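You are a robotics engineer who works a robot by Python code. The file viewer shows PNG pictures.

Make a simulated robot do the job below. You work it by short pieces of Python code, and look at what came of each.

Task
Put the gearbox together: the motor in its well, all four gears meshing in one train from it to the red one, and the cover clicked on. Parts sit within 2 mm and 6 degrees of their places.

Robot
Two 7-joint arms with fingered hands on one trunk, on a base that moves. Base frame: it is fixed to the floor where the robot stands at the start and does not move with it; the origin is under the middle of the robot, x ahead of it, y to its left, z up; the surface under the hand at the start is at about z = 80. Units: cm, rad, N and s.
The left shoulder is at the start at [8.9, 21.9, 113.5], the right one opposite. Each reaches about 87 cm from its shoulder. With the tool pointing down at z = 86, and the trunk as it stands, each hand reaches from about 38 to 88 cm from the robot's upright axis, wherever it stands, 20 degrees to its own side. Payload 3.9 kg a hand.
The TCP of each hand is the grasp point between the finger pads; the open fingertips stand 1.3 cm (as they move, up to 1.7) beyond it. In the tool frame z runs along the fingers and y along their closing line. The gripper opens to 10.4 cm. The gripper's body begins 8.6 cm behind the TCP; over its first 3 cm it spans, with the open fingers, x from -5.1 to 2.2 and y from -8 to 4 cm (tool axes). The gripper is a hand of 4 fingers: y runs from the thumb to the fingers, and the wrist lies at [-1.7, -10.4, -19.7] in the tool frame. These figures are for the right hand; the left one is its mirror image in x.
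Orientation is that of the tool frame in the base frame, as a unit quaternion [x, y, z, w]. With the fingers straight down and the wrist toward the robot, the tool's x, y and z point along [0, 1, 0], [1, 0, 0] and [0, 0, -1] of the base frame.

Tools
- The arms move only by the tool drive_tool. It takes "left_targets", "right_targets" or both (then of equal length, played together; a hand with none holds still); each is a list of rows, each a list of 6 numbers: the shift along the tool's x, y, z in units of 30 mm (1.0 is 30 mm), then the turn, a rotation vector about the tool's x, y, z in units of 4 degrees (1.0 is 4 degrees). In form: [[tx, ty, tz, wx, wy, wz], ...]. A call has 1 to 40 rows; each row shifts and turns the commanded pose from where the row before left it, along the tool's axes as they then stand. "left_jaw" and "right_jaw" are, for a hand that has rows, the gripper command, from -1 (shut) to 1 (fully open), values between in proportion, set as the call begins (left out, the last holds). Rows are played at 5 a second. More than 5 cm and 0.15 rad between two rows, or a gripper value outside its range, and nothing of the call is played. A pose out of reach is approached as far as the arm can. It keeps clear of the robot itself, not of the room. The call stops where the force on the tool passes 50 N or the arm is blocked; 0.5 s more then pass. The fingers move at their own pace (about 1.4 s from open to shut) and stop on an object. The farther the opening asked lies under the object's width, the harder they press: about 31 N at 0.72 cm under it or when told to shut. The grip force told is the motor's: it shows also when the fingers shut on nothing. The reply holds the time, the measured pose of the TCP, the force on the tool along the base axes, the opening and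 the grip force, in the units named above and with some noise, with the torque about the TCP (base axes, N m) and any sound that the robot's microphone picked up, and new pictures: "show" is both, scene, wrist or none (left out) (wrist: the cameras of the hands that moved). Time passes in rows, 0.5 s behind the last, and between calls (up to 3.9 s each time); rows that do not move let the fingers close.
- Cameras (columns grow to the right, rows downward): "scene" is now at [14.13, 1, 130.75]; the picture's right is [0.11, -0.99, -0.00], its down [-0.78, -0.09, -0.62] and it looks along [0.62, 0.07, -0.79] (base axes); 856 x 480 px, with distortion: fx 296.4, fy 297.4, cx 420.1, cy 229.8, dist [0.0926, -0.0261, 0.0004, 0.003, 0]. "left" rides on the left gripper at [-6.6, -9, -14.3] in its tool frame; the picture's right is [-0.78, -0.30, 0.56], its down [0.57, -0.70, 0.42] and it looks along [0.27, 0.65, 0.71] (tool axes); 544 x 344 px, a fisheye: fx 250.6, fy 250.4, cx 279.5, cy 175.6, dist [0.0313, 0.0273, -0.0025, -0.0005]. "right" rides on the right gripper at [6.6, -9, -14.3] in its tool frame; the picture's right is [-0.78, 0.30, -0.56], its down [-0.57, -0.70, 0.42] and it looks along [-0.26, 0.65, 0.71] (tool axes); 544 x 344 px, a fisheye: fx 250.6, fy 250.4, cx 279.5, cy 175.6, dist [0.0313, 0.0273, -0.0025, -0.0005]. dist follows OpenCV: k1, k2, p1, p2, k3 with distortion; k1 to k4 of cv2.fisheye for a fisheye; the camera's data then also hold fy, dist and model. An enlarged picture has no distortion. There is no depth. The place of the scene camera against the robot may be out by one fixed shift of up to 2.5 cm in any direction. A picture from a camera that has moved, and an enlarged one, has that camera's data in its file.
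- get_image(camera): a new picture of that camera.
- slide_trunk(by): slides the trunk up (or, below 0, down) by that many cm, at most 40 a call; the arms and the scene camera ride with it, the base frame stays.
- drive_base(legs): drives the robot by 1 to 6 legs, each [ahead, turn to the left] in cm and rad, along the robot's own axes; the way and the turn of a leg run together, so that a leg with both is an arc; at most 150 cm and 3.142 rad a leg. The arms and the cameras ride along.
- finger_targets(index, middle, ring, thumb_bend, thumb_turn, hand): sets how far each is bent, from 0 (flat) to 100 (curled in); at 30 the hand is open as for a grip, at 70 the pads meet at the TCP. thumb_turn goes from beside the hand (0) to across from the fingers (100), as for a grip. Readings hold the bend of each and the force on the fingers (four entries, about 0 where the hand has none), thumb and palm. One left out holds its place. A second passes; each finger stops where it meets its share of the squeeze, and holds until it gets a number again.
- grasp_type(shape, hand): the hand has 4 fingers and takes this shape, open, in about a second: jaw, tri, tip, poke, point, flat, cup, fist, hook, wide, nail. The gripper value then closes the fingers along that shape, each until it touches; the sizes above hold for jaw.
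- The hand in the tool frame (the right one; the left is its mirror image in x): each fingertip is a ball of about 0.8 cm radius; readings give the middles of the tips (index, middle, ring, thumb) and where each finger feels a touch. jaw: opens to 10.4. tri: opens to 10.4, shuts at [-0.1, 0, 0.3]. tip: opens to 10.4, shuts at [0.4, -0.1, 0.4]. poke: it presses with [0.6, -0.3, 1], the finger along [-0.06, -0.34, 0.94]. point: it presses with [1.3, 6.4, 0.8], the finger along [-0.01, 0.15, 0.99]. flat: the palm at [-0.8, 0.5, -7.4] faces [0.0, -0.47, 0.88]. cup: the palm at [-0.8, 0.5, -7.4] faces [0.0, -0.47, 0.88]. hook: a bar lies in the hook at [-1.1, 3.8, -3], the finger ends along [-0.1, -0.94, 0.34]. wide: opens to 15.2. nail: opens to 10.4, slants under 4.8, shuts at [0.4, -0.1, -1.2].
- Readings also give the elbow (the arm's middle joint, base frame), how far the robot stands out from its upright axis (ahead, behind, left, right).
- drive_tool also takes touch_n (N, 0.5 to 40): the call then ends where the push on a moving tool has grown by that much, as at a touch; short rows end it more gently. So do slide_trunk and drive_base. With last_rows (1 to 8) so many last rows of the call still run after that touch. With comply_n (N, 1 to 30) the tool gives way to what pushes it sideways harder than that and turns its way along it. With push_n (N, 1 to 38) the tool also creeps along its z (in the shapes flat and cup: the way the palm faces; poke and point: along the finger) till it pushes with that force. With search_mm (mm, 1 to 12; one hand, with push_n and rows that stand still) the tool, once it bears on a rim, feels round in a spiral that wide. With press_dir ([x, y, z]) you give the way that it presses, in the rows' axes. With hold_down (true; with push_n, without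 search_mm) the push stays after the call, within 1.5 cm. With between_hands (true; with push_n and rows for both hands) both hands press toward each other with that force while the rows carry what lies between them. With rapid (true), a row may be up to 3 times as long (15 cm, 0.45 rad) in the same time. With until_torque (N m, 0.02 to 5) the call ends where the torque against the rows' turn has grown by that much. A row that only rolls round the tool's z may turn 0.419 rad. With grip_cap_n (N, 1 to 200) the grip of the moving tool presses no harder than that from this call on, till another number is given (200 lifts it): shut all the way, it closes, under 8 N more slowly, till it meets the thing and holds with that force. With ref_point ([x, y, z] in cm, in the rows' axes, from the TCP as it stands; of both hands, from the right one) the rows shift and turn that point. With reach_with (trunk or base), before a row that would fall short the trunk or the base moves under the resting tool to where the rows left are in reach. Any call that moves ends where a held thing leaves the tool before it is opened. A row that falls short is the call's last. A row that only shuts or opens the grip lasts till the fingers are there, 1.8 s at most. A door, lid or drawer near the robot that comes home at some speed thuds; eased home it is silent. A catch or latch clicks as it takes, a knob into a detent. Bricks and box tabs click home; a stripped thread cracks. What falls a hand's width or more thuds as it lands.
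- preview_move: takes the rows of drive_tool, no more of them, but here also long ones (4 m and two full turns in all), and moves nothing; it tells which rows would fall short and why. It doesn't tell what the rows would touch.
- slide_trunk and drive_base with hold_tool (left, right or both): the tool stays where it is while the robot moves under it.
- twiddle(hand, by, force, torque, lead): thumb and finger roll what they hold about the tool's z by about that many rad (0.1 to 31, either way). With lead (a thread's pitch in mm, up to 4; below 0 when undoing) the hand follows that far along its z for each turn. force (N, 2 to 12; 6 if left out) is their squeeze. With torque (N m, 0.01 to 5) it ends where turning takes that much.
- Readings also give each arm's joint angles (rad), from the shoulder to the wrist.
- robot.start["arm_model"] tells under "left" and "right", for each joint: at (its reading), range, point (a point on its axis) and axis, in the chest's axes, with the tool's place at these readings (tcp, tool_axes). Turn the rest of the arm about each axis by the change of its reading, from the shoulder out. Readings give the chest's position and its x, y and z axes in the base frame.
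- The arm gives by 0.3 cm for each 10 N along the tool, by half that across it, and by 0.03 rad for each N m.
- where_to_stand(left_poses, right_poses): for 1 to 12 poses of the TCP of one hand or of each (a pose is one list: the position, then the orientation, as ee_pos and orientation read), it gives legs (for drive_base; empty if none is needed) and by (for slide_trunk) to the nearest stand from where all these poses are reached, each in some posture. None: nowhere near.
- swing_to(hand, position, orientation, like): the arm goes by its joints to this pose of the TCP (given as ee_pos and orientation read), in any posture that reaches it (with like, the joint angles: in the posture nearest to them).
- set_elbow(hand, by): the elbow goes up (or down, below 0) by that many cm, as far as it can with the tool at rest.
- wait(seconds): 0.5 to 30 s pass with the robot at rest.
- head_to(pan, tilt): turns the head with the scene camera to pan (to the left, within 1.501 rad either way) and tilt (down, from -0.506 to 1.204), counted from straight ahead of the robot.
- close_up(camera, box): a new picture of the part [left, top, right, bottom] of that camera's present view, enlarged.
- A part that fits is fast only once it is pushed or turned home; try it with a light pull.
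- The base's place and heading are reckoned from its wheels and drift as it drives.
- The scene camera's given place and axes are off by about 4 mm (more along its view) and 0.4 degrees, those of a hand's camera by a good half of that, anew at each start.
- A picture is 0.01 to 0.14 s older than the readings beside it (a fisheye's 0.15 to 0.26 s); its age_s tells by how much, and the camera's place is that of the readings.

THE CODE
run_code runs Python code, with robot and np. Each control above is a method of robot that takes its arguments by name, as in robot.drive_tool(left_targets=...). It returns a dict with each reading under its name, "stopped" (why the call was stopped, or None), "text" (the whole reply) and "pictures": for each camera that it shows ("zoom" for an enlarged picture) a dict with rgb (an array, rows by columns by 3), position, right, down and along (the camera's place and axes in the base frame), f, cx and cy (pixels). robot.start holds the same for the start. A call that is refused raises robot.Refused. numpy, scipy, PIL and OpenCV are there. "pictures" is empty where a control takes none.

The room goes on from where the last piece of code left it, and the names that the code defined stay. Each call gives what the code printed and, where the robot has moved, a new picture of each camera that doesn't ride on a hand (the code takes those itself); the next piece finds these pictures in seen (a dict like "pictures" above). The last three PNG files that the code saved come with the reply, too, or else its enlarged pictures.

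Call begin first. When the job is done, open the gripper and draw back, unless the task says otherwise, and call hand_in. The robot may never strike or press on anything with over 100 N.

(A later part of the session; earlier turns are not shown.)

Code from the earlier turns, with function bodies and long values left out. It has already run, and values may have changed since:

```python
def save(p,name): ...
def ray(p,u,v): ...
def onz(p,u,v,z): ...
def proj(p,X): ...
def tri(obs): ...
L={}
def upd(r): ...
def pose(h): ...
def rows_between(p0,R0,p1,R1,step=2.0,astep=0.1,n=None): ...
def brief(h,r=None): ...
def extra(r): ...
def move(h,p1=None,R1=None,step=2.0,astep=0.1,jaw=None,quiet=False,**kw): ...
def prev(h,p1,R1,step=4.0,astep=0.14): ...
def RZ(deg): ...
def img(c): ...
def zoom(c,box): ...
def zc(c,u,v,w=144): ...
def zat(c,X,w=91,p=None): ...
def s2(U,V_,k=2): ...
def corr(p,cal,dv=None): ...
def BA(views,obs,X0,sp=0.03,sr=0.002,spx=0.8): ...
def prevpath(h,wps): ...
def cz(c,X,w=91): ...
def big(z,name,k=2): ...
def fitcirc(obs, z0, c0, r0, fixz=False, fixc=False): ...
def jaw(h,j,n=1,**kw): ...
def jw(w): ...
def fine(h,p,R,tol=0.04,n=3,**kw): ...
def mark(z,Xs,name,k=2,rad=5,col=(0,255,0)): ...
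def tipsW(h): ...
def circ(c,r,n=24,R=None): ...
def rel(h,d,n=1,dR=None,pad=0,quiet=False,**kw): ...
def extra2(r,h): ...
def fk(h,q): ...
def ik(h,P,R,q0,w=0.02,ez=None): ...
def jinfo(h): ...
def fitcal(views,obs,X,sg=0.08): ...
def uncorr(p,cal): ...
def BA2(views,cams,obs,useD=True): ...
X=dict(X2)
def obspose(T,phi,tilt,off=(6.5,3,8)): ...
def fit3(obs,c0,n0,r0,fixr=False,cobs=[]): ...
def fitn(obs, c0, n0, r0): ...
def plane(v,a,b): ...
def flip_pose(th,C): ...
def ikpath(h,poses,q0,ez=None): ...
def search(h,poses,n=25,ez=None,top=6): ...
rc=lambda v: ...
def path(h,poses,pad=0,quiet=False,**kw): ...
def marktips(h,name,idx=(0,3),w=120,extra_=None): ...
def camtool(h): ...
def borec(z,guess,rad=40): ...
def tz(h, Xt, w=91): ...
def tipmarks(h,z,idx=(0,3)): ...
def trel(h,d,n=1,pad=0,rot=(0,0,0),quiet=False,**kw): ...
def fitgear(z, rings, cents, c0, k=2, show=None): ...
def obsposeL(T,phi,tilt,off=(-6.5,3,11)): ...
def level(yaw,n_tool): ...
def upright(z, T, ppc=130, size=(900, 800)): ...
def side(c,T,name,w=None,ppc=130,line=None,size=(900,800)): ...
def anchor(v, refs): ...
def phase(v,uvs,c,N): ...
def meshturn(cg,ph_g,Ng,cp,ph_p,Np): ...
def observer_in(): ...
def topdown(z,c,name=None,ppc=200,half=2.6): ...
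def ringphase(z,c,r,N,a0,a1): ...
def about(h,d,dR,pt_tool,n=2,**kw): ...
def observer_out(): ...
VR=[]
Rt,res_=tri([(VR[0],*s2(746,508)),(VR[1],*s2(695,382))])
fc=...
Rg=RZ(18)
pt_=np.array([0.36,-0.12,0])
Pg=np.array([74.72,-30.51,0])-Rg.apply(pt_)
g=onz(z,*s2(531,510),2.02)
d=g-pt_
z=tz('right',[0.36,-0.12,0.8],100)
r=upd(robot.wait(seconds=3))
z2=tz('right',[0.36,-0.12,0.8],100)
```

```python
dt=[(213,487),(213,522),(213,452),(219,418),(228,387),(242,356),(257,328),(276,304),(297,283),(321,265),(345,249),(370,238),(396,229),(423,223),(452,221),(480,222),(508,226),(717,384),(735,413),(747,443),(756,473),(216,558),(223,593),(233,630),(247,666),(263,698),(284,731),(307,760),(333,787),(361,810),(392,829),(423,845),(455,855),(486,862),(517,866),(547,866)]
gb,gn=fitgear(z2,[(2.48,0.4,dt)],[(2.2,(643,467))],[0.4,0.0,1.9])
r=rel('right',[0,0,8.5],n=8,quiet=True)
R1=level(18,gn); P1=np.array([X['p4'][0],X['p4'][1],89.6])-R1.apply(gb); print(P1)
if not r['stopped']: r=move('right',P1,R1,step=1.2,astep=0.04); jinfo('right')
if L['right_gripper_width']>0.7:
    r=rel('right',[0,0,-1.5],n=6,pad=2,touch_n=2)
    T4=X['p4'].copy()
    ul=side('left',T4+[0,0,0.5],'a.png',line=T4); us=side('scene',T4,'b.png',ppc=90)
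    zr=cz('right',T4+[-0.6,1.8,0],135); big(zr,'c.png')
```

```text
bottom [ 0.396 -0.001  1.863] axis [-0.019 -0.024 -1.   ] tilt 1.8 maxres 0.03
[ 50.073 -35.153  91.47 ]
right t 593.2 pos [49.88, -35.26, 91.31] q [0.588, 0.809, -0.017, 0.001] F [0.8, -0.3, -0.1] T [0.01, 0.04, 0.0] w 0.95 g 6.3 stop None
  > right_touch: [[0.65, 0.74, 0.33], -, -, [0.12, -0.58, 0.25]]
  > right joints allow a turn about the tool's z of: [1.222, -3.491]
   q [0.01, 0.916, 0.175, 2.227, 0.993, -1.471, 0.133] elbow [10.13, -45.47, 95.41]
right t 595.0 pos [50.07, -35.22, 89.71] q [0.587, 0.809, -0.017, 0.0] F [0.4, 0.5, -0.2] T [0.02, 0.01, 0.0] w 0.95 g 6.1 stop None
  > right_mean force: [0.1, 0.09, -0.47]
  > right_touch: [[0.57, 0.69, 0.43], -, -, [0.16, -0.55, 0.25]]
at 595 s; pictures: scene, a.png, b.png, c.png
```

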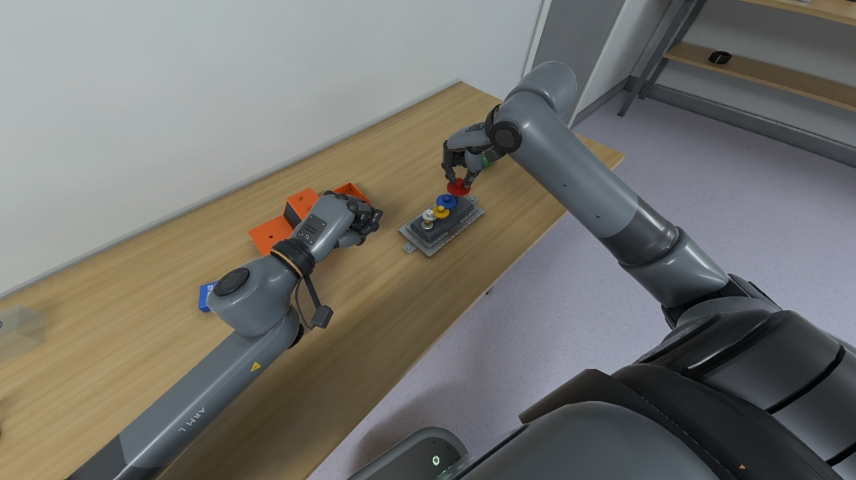

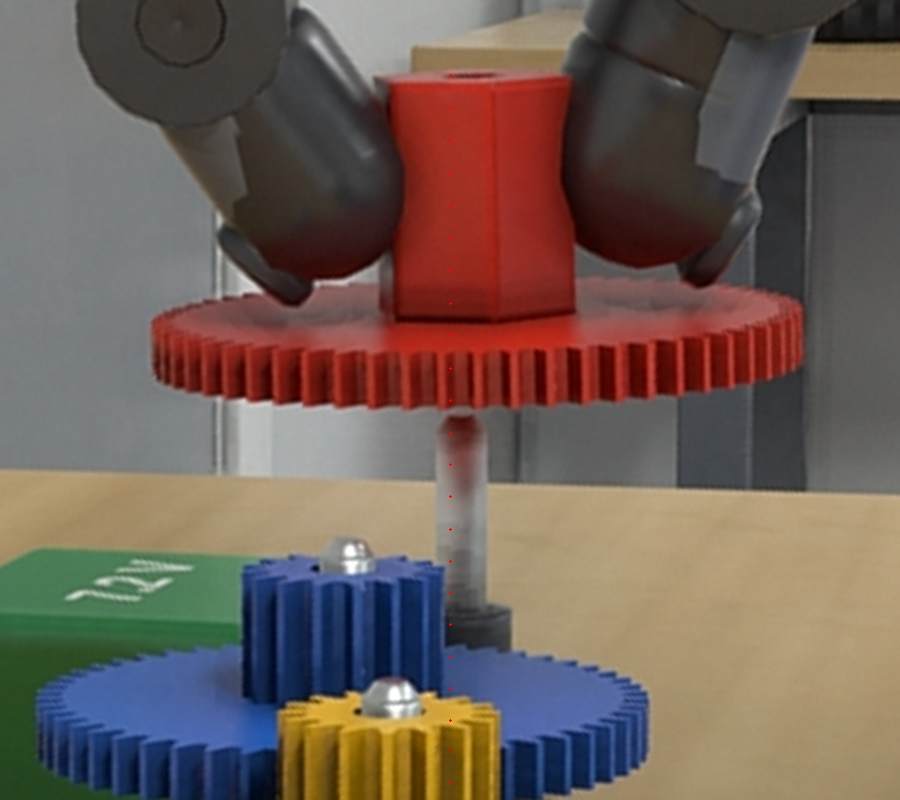

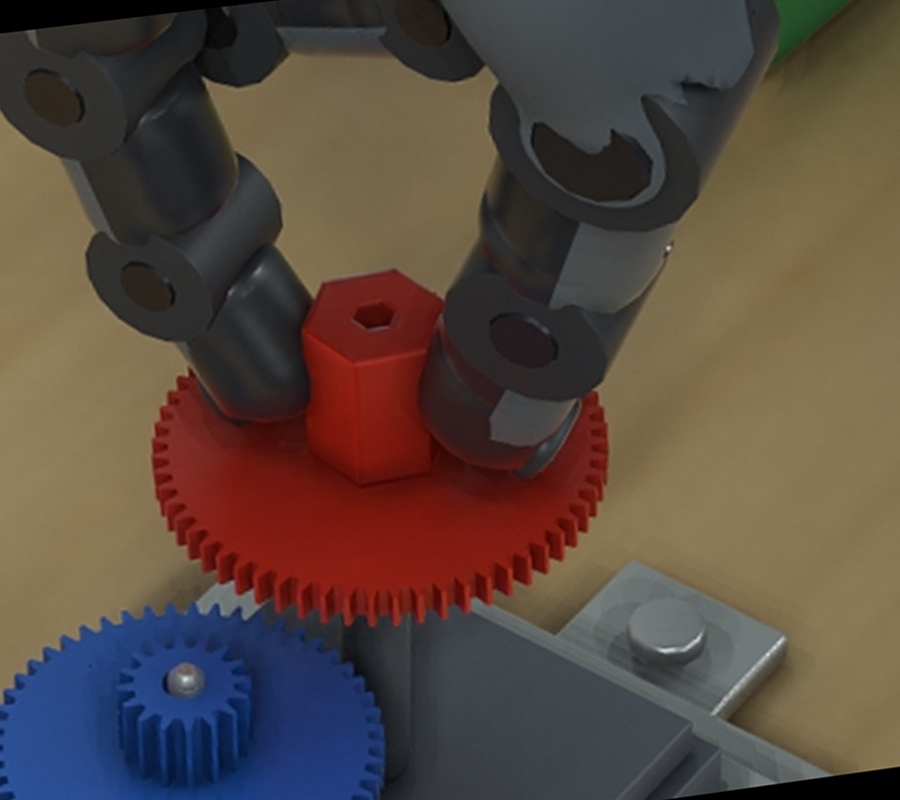

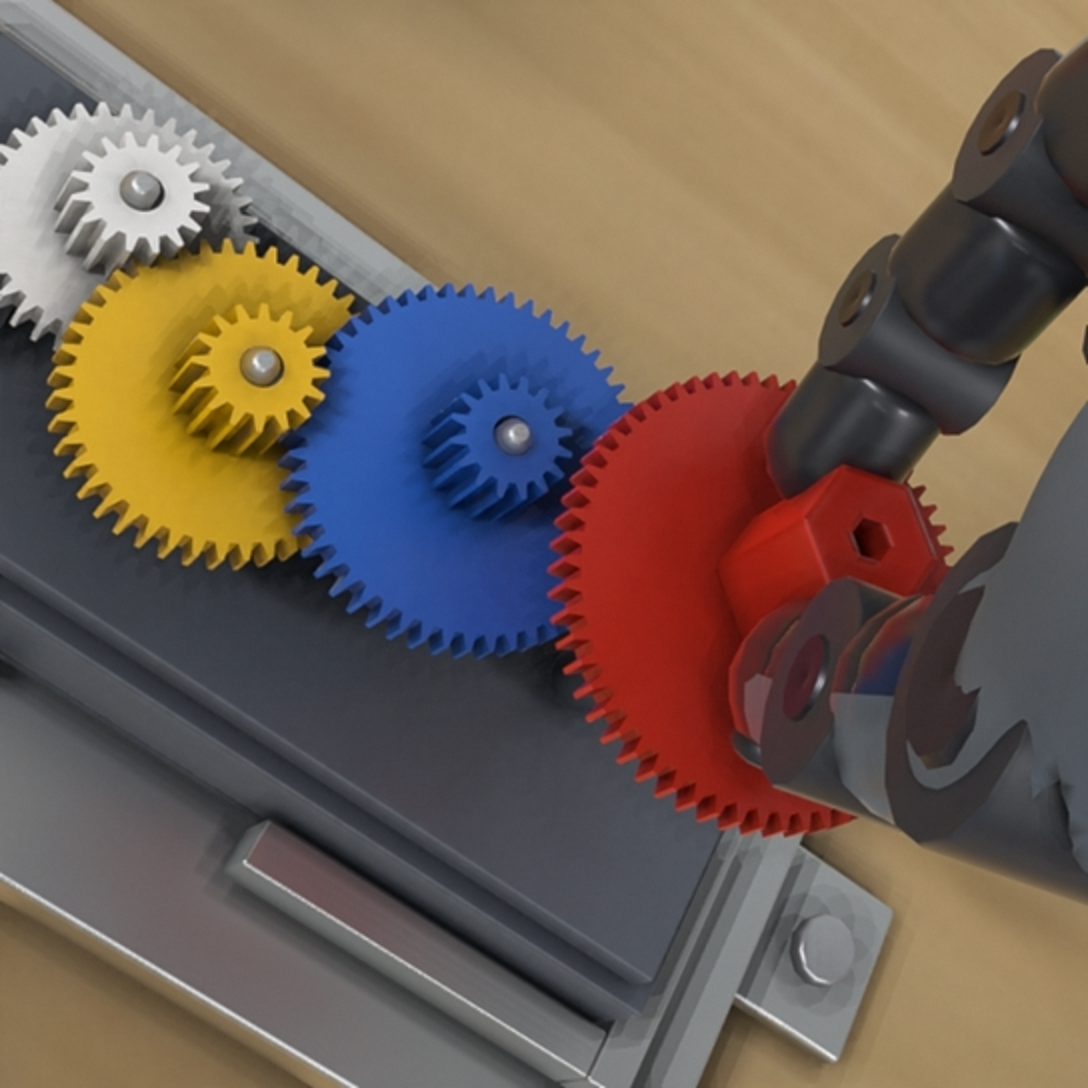

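```python
al=anchor(ul,[(X['p4'],(461,436)),(X['p3'],(347,560)),(X['p2'],(392,700))])
as_=anchor(us,[(X['p3'],(185,679)),(X['dNR'],(691,724))]);print(proj(as_,[X['p4']-[0,0,3]]))
ar=anchor(zr,[(X['p2'],s2(261,364)),(X['p3'],s2(513,434))])
bt,res_=tri([(al,472,75),(as_,374,316),(ar,*s2(871,540))]);print(bt,res_,'offset',bt-X['p4'])
dtw=[(569,580),(568,554),(570,529),(574,505),(580,483),(589,461),(600,441),(615,424),(631,409),(649,396),(668,387),(689,379),(711,373),(733,371),(756,372),(778,376),(572,607),(577,635),(585,662),(595,689),(609,714),(625,739),(643,761),(665,781),(688,797),(712,811),(738,820),(763,824),(787,826),(923,487),(937,507),(947,528),(954,550)]
gbw,gnw=fitgear(ar,[(2.48,0.4,dtw)],[(2.2,(871,540))],bt-[0,0,2.2])
dts=[(152,460),(608,445),(160,410),(180,378),(597,393),(170,505),(215,555),(300,598),(385,609),(470,595),(550,548),(595,490)]
fitgear(as_,[(2.48,0.4,dts)],[(2.2,(374,316))],bt-[0,0,2.2],k=1)
fitgear(al,[(2.48,0.4,[(151,323),(804,304),(478,352),(300,349),(660,341),(250,294),(700,281),(600,278)])],[(2.2,(472,75))],bt-[0,0,2.2],k=1)
ph_p=phase(ar,[s2(*a) for a in [(574,428),(571,453),(560,476),(543,492),(521,498),(498,494),(476,481),(563,406),(546,388),(525,377),(502,374),(481,380)]],onz(ar,*s2(511,435),X['p3'][2]-0.1),16)
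ph_r=ringphase(ar,bt-1.8*gnw,2.39,60,80,130)
ph_r2=phase(ar,[s2(*a) for a in dtw[:12]],bt-1.8*gnw,60)
dth=meshturn(X['p4'],ph_r,60,X['p3'],ph_p,16)
```

```text
anchor res [array([ 1.5, -0.6]), array([-0.1, -0.1]), array([-1.7,  0.9])]
  anchor res [array([1.5, 1.5]), array([-1.2, -1.4])]
[[375.047 691.508]]
  anchor res [array([-0.3, -0.5]), array([0.2, 0.4])]
[ 49.855 -34.828  90.131] [0.015898739699621835, 0.007528756066606475, 0.009630222221220973] offset [-0.063 -0.003  2.785]
bottom [ 49.821 -34.866  87.932] axis [0.022 0.019 1.   ] tilt 1.7 maxres 0.033
bottom [ 49.793 -34.864  87.997] axis [-0.027  0.056  0.998] tilt 3.6 maxres 0.102
bottom [ 49.632 -34.531  87.943] axis [0.02  0.017 1.   ] tilt 1.5 maxres 0.057
  phase -11.2 coherence 0.95
  ring 1.16 0.7
  phase -0.69 coherence 0.88
  turn gear by -1.2 deg of pitch 6.0
at 595 s; pictures: none, as the robot has not moved
```

```python
rv=np.cross([0.022,0.019,1],[0,0,1.])
r=about('right',[0.11,0.045,-0.1],rv,gb,n=2,pad=1)
r=rel('right',[0,0,-0.95],n=13,pad=1,touch_n=2)
ul=side('left',T4,'a.png')
if not r['stopped']:
    r=rel('right',[0,0,-1.05],n=15,pad=2,touch_n=2.5)
    ul=side('left',T4-[0,0,0.5],'b.png')
    zr=cz('right',T4+[-0.3,1.0,-0.7],100); big(zr,'c.png')
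```

```text
right t 595.7 pos [50.12, -35.21, 89.86] q [0.588, 0.809, -0.001, 0.006] F [0.6, -0.1, -0.3] T [0.01, 0.01, -0.05] w 0.95 g 6.5 stop None
  > right_touch: [[0.57, 0.74, 0.39], -, -, [0.15, -0.62, 0.27]]
right t 598.7 pos [50.25, -35.17, 88.76] q [0.588, 0.809, -0.001, 0.006] F [0.4, -0.6, -0.1] T [0.01, 0.04, -0.02] w 0.95 g 5.6 stop None
  > right_touch: [[0.63, 0.68, 0.35], -, -, [0.14, -0.65, 0.29]]
right t 602.3 pos [50.2, -35.24, 87.87] q [0.588, 0.809, -0.001, 0.006] F [0.0, -0.2, 1.9] T [0.02, 0.02, -0.01] w 0.96 g 6.8 stop None
  > right_mean force: [0.18, -0.31, 1.65]
  > right_touch: [[0.65, 0.67, 0.41], -, -, [0.17, -0.55, 0.31]]
at 602 s; pictures: scene, a.png, b.png, c.png
```

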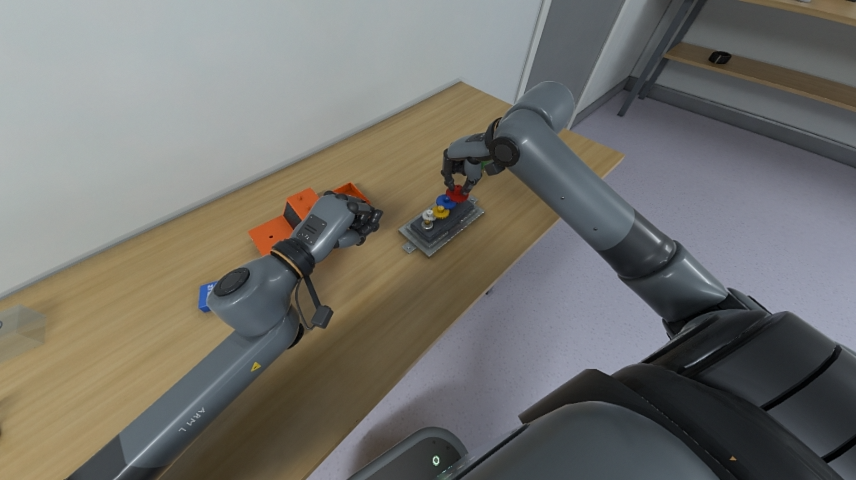

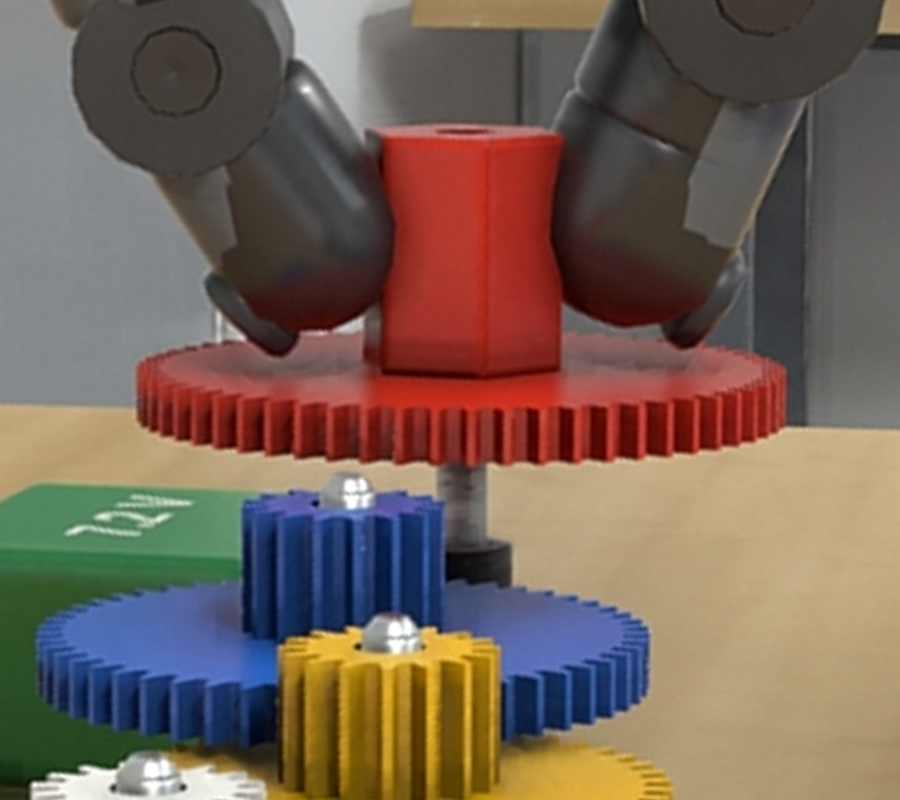

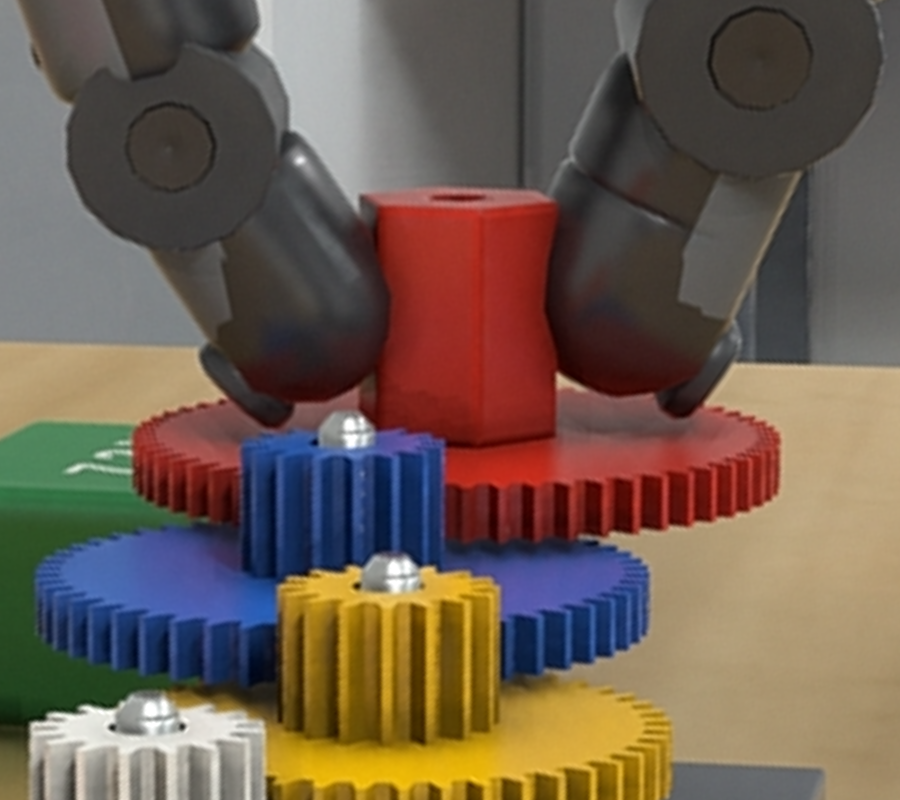

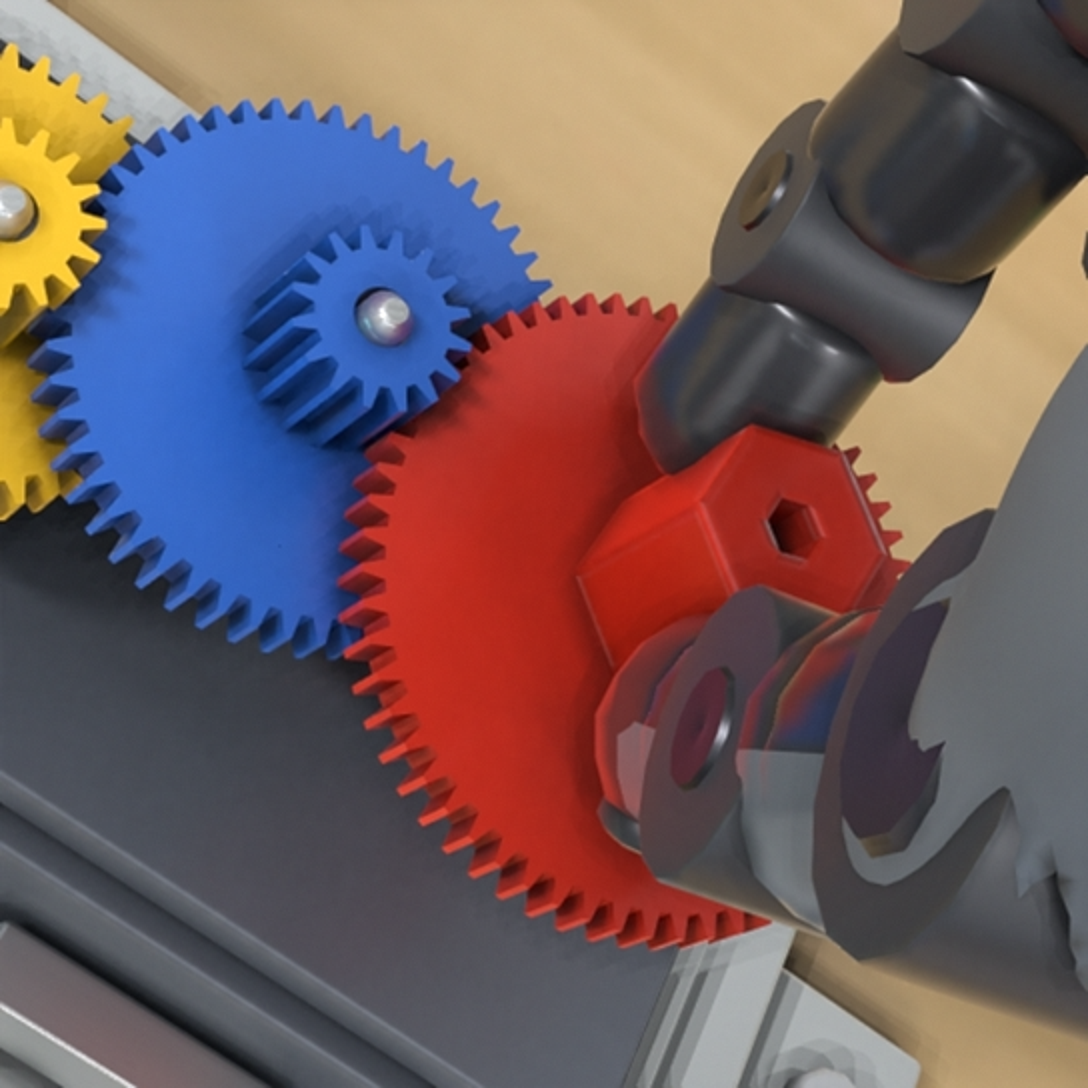

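```python
import inspect
brief('right'); brief('left')
z=cz('left',np.array([49.5,-33,86]),12)
save(z,'a.png')
```

```text
right t 602.3 pos [50.2, -35.24, 87.87] q [0.588, 0.809, -0.001, 0.006] F [0.0, -0.2, 1.9] T [0.02, 0.02, -0.01] w 0.96 g 6.8 stop None
left t 602.3 pos [48.95, -15.05, 90.71] q [0.869, 0.216, 0.106, 0.432] F [-0.2, 0.3, 0.0] T [-0.01, 0.0, -0.01] w 9.57 g 0.1 stop None
at 602 s; pictures: a.png
```

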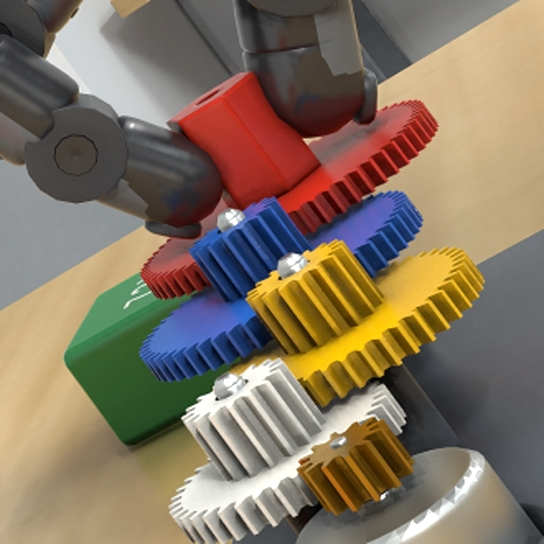

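```python
r=jaw('right',jw(2.6),n=4)
r=rel('right',[0,0,3],n=8,touch_n=3)
z=cz('left',np.array([49.5,-33,86]),91)
save(z,'a.png')
```

```text
right t 606.1 pos [50.05, -35.24, 90.75] q [0.588, 0.809, -0.001, 0.006] F [-0.2, -0.5, 0.2] T [0.0, -0.03, 0.0] w 2.65 g 0.1 stop None
at 606 s; pictures: scene, a.png
```

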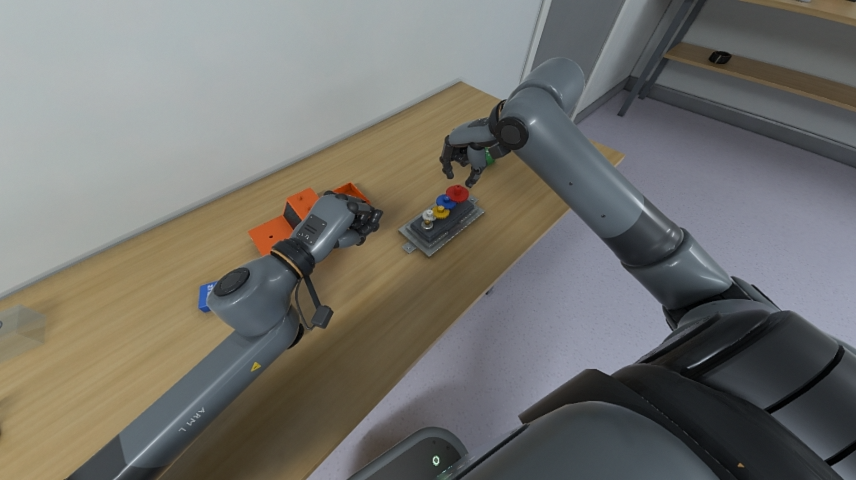

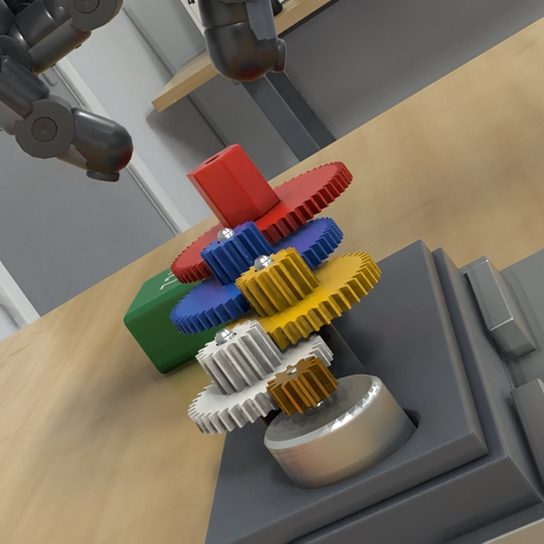

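```python
r=rel('right',[0,0,5],n=5)
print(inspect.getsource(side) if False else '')
T=np.array([49.3,-31.5,86.2])
v=side('left',T,'a.png',ppc=110)
print(type(v), v.keys() if isinstance(v,dict) else None)
```

```text
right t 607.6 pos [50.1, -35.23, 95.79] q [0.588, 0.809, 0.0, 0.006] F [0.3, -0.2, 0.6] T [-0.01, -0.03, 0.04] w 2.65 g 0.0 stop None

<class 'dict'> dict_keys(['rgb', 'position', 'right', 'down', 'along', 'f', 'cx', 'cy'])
at 608 s; pictures: scene, a.png
```

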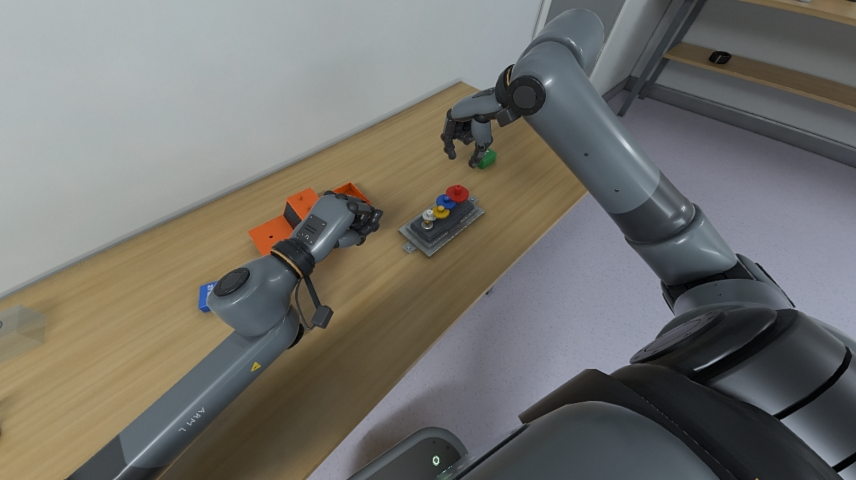

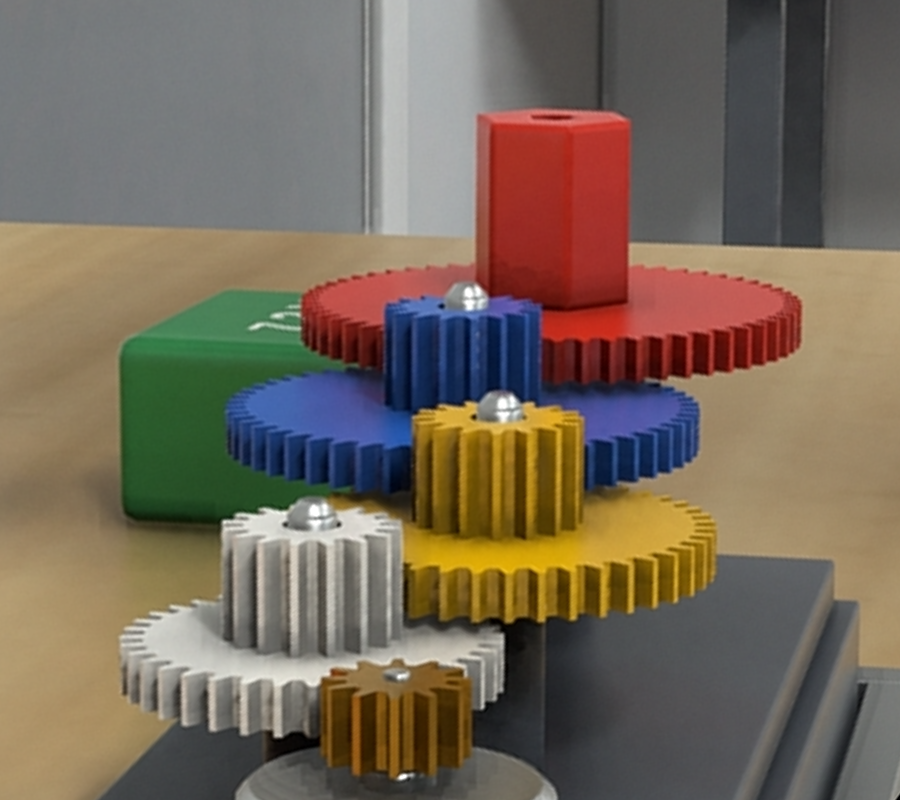

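```python
for k in ['p1','p2','p3','p4','shaft']:
    print(k, X[k], np.round(proj(v,X[k]),1))
va=anchor(v,[(X['p1'],(313,519)),(X['p2'],(500,411)),(X['p3'],(466,300))])
for k in ['p1','p2','p3','p4','shaft']:
    print(k, np.round(proj(va,X[k]),1))
pts=[]
for zz in (85.9,86.3):
    for a in np.linspace(0,2*np.pi,24,endpoint=False):
        pts.append(np.array([X['p4'][0]+2.48*np.cos(a),X['p4'][1]+2.48*np.sin(a),zz]))
pts.append(np.array([X['p4'][0],X['p4'][1],88.1]))
mark(va,pts,'a.png',k=1,rad=2)
```

```text
p1 [ 48.471 -27.139  85.857] [[296.2 543.4]]
p2 [ 47.957 -29.503  86.357] [[486.  434.8]]
p3 [ 49.416 -31.81   86.849] [[453.9 323.6]]
p4 [ 49.918 -34.825  87.346] [[544.8 225.5]]
shaft [ 47.039 -25.82   85.059] [[378.7 703.3]]
  anchor res [array([-1.6, -1.2]), array([ 0.3, -0.3]), array([1.1, 1.4])]
p1 [[311.4 517.8]]
p2 [[500.3 410.7]]
p3 [[467.1 301.4]]
p4 [[556.9 205. ]]
shaft [[394.8 676.1]]
at 608 s; pictures: a.png
```

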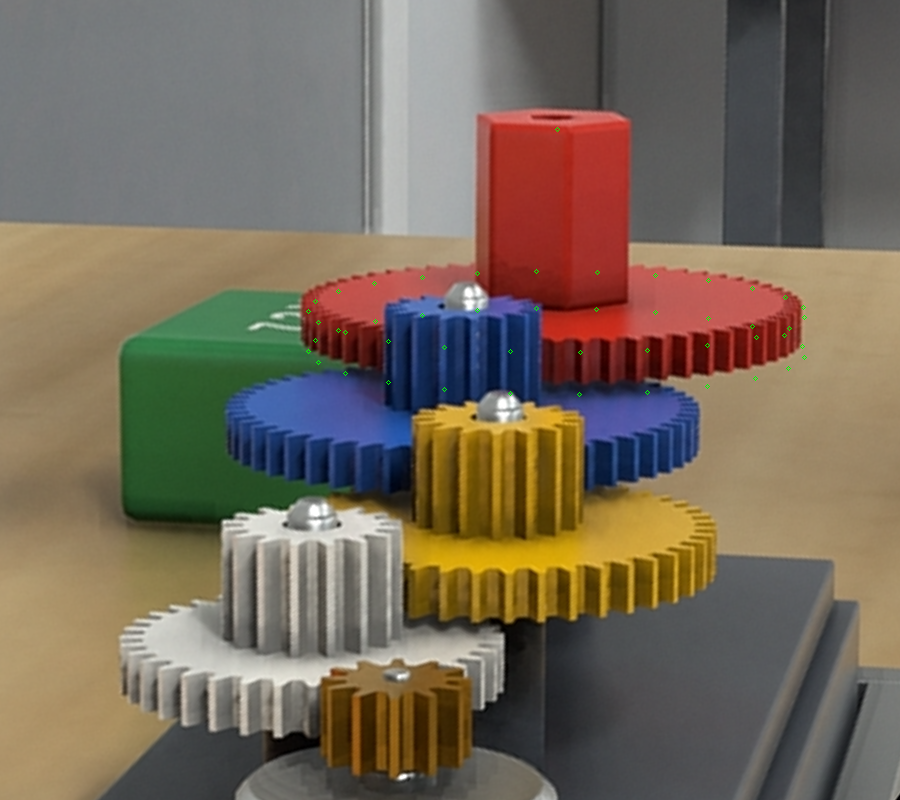

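```python
def zon(v,u,vv,C):
    o,d=v['position'],None
    d=(np.array(v['along'])+np.array(v['right'])*(u-v['cx'])/v['f']+np.array(v['down'])*(vv-v['cy'])/v['f'])
    o=np.array(v['position'])
    n=np.array([C[0]-o[0],C[1]-o[1],0]); n/=np.linalg.norm(n)
    t=np.dot(C-o,n)/np.dot(d,n)
    P=o+t*d
    return P[2], np.linalg.norm((P-C)[:2])
for nm,k,px in [('white','p1',[(121,635),(121,690)]),('yellow','p2',[(716,523),(716,570)]),('blue','p3',[(227,409),(227,452),(698,412),(698,455)]),('red','p4',[(302,297),(302,337),(802,300),(802,340),(553,117)])]:
    print(nm,[np.round(zon(va,u,w,X[k]),2) for u,w in px])
```

```text
white [array([84.92,  1.52]), array([84.46,  1.53])]
yellow [array([85.39,  1.83]), array([84.99,  1.83])]
blue [array([85.84,  2.21]), array([85.44,  2.21]), array([85.82,  2.13]), array([85.42,  2.13])]
red [array([86.41,  2.54]), array([86.  ,  2.55]), array([86.4 ,  2.45]), array([86.  ,  2.45]), array([88.22,  0.04])]
at 608 s; pictures: none, as the robot has not moved
```

```python
z=zat('left',np.array([47,-26,82.5]),200)
big(z,'a.png')
p=img('right'); save(p,'b.png')
z2=zat('right',np.array([49,-31,83]),160)
big(z2,'c.png')
```

```text
at 608 s; pictures: a.png, b.png, c.png
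```

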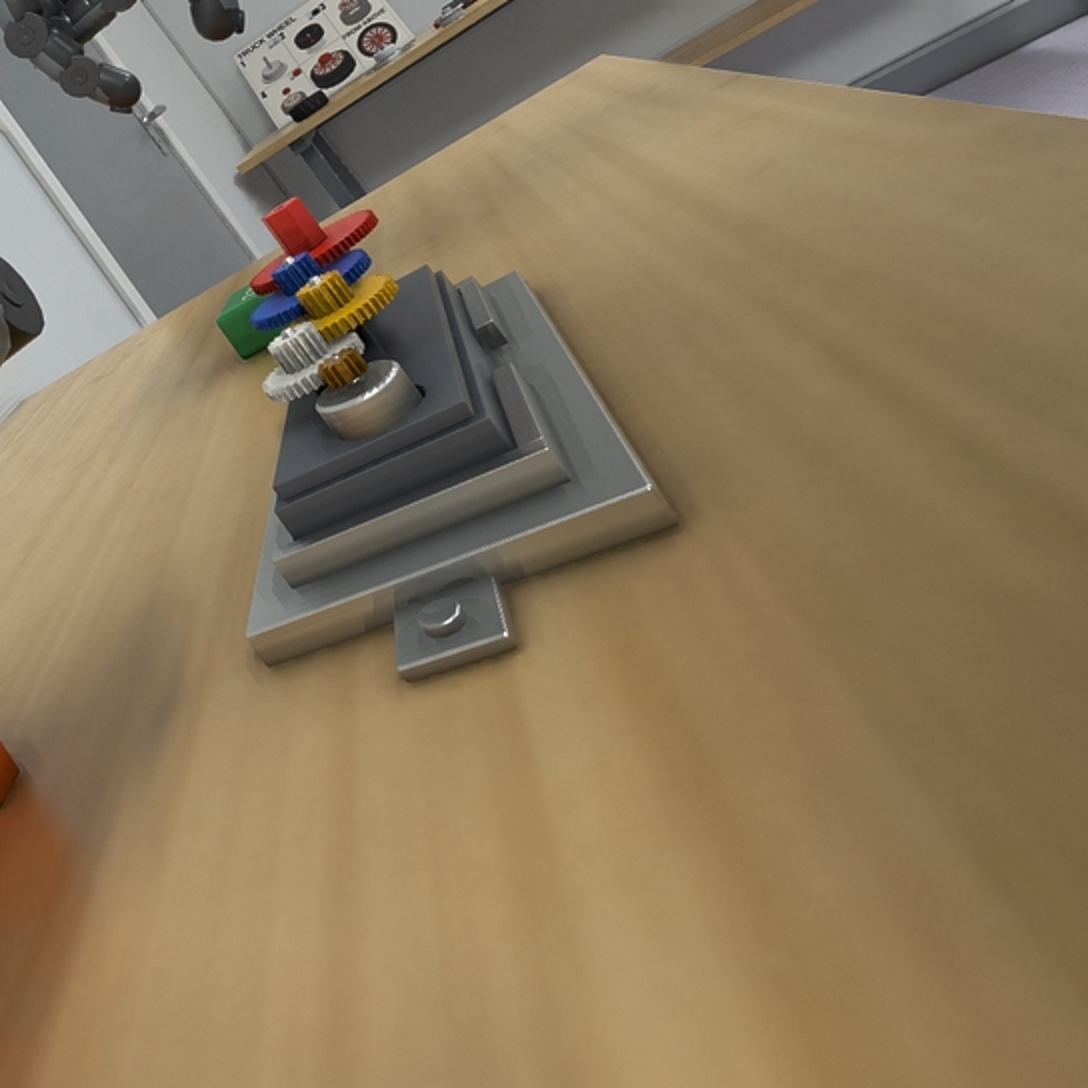

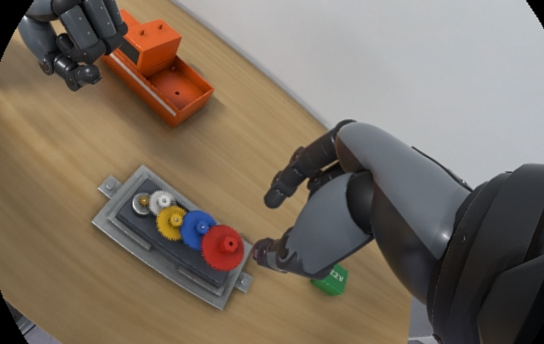

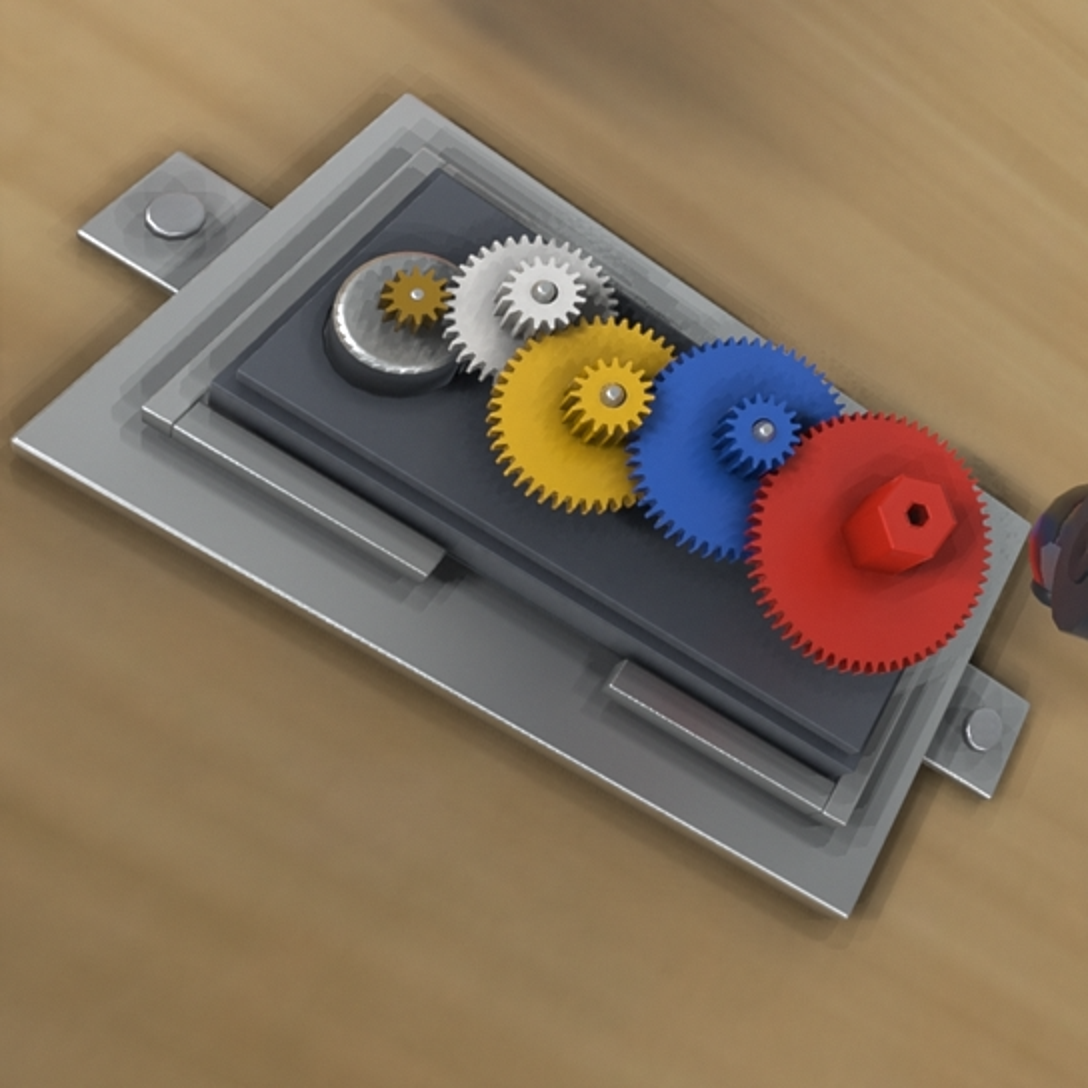

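```python
observer_out()
jinfo('left')
r=robot.head_to(pan=0.55,tilt=0.9); upd(r)
p=img('left'); save(p,'a.png')
z=zat('left',np.array([58.8,46.6,82]),150); big(z,'b.png')
```

```text
left t 612.4 pos [47.92, 48.0, 99.93] q [0.708, 0.706, 0.0, 0.001] F [-0.3, -0.4, -1.1] T [0.0, 0.0, -0.01] w 9.57 g 0.2 stop None
   q [-0.176, 1.204, 0.543, 2.087, 1.237, -1.426, 0.264] elbow [6.09, 49.95, 103.29]
at 614 s; pictures: scene, a.png, b.png
```

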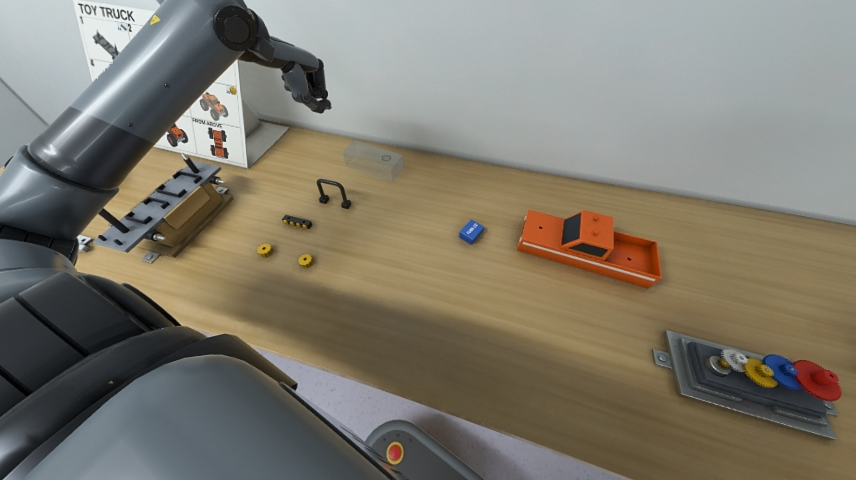

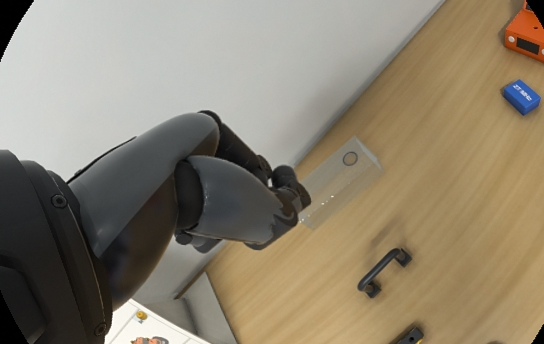

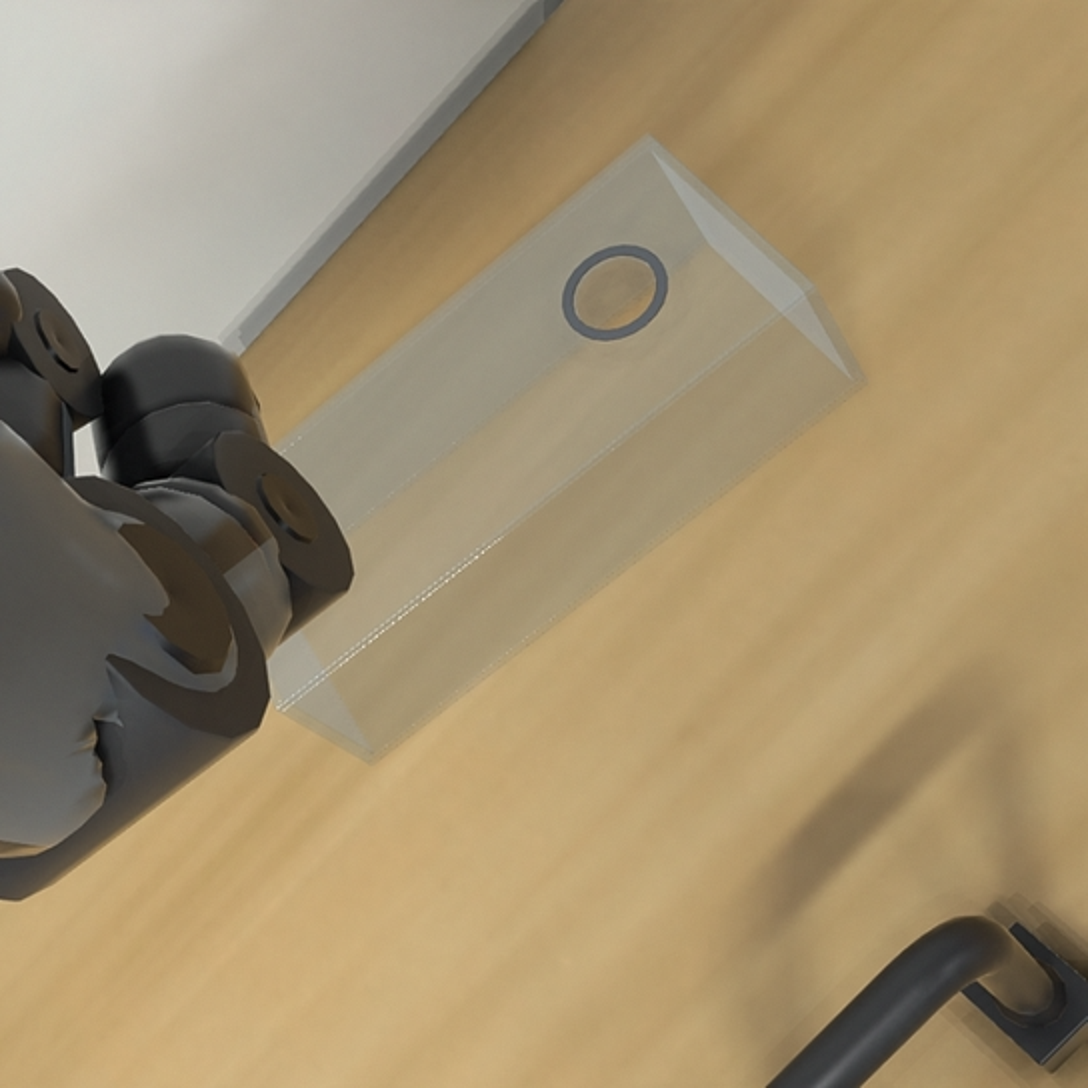

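```python
r=robot.grasp_type(shape='jaw',hand='left'); upd(r)
r=rel('left',[0,3,-3],n=4,pad=2)
C1=cz('left',np.array([58.5,46.6,82]),150); big(C1,'a.png')
p=img('left'); save(p,'b.png')
```

```text
left t 616.5 pos [48.09, 51.07, 97.06] q [0.708, 0.706, -0.001, 0.001] F [0.3, 0.6, -0.4] T [0.0, 0.01, 0.02] w 10.17 g 0.1 stop None
  > left_mean force: [0.23, 0.33, -0.55]
at 617 s; pictures: scene, a.png, b.png
```

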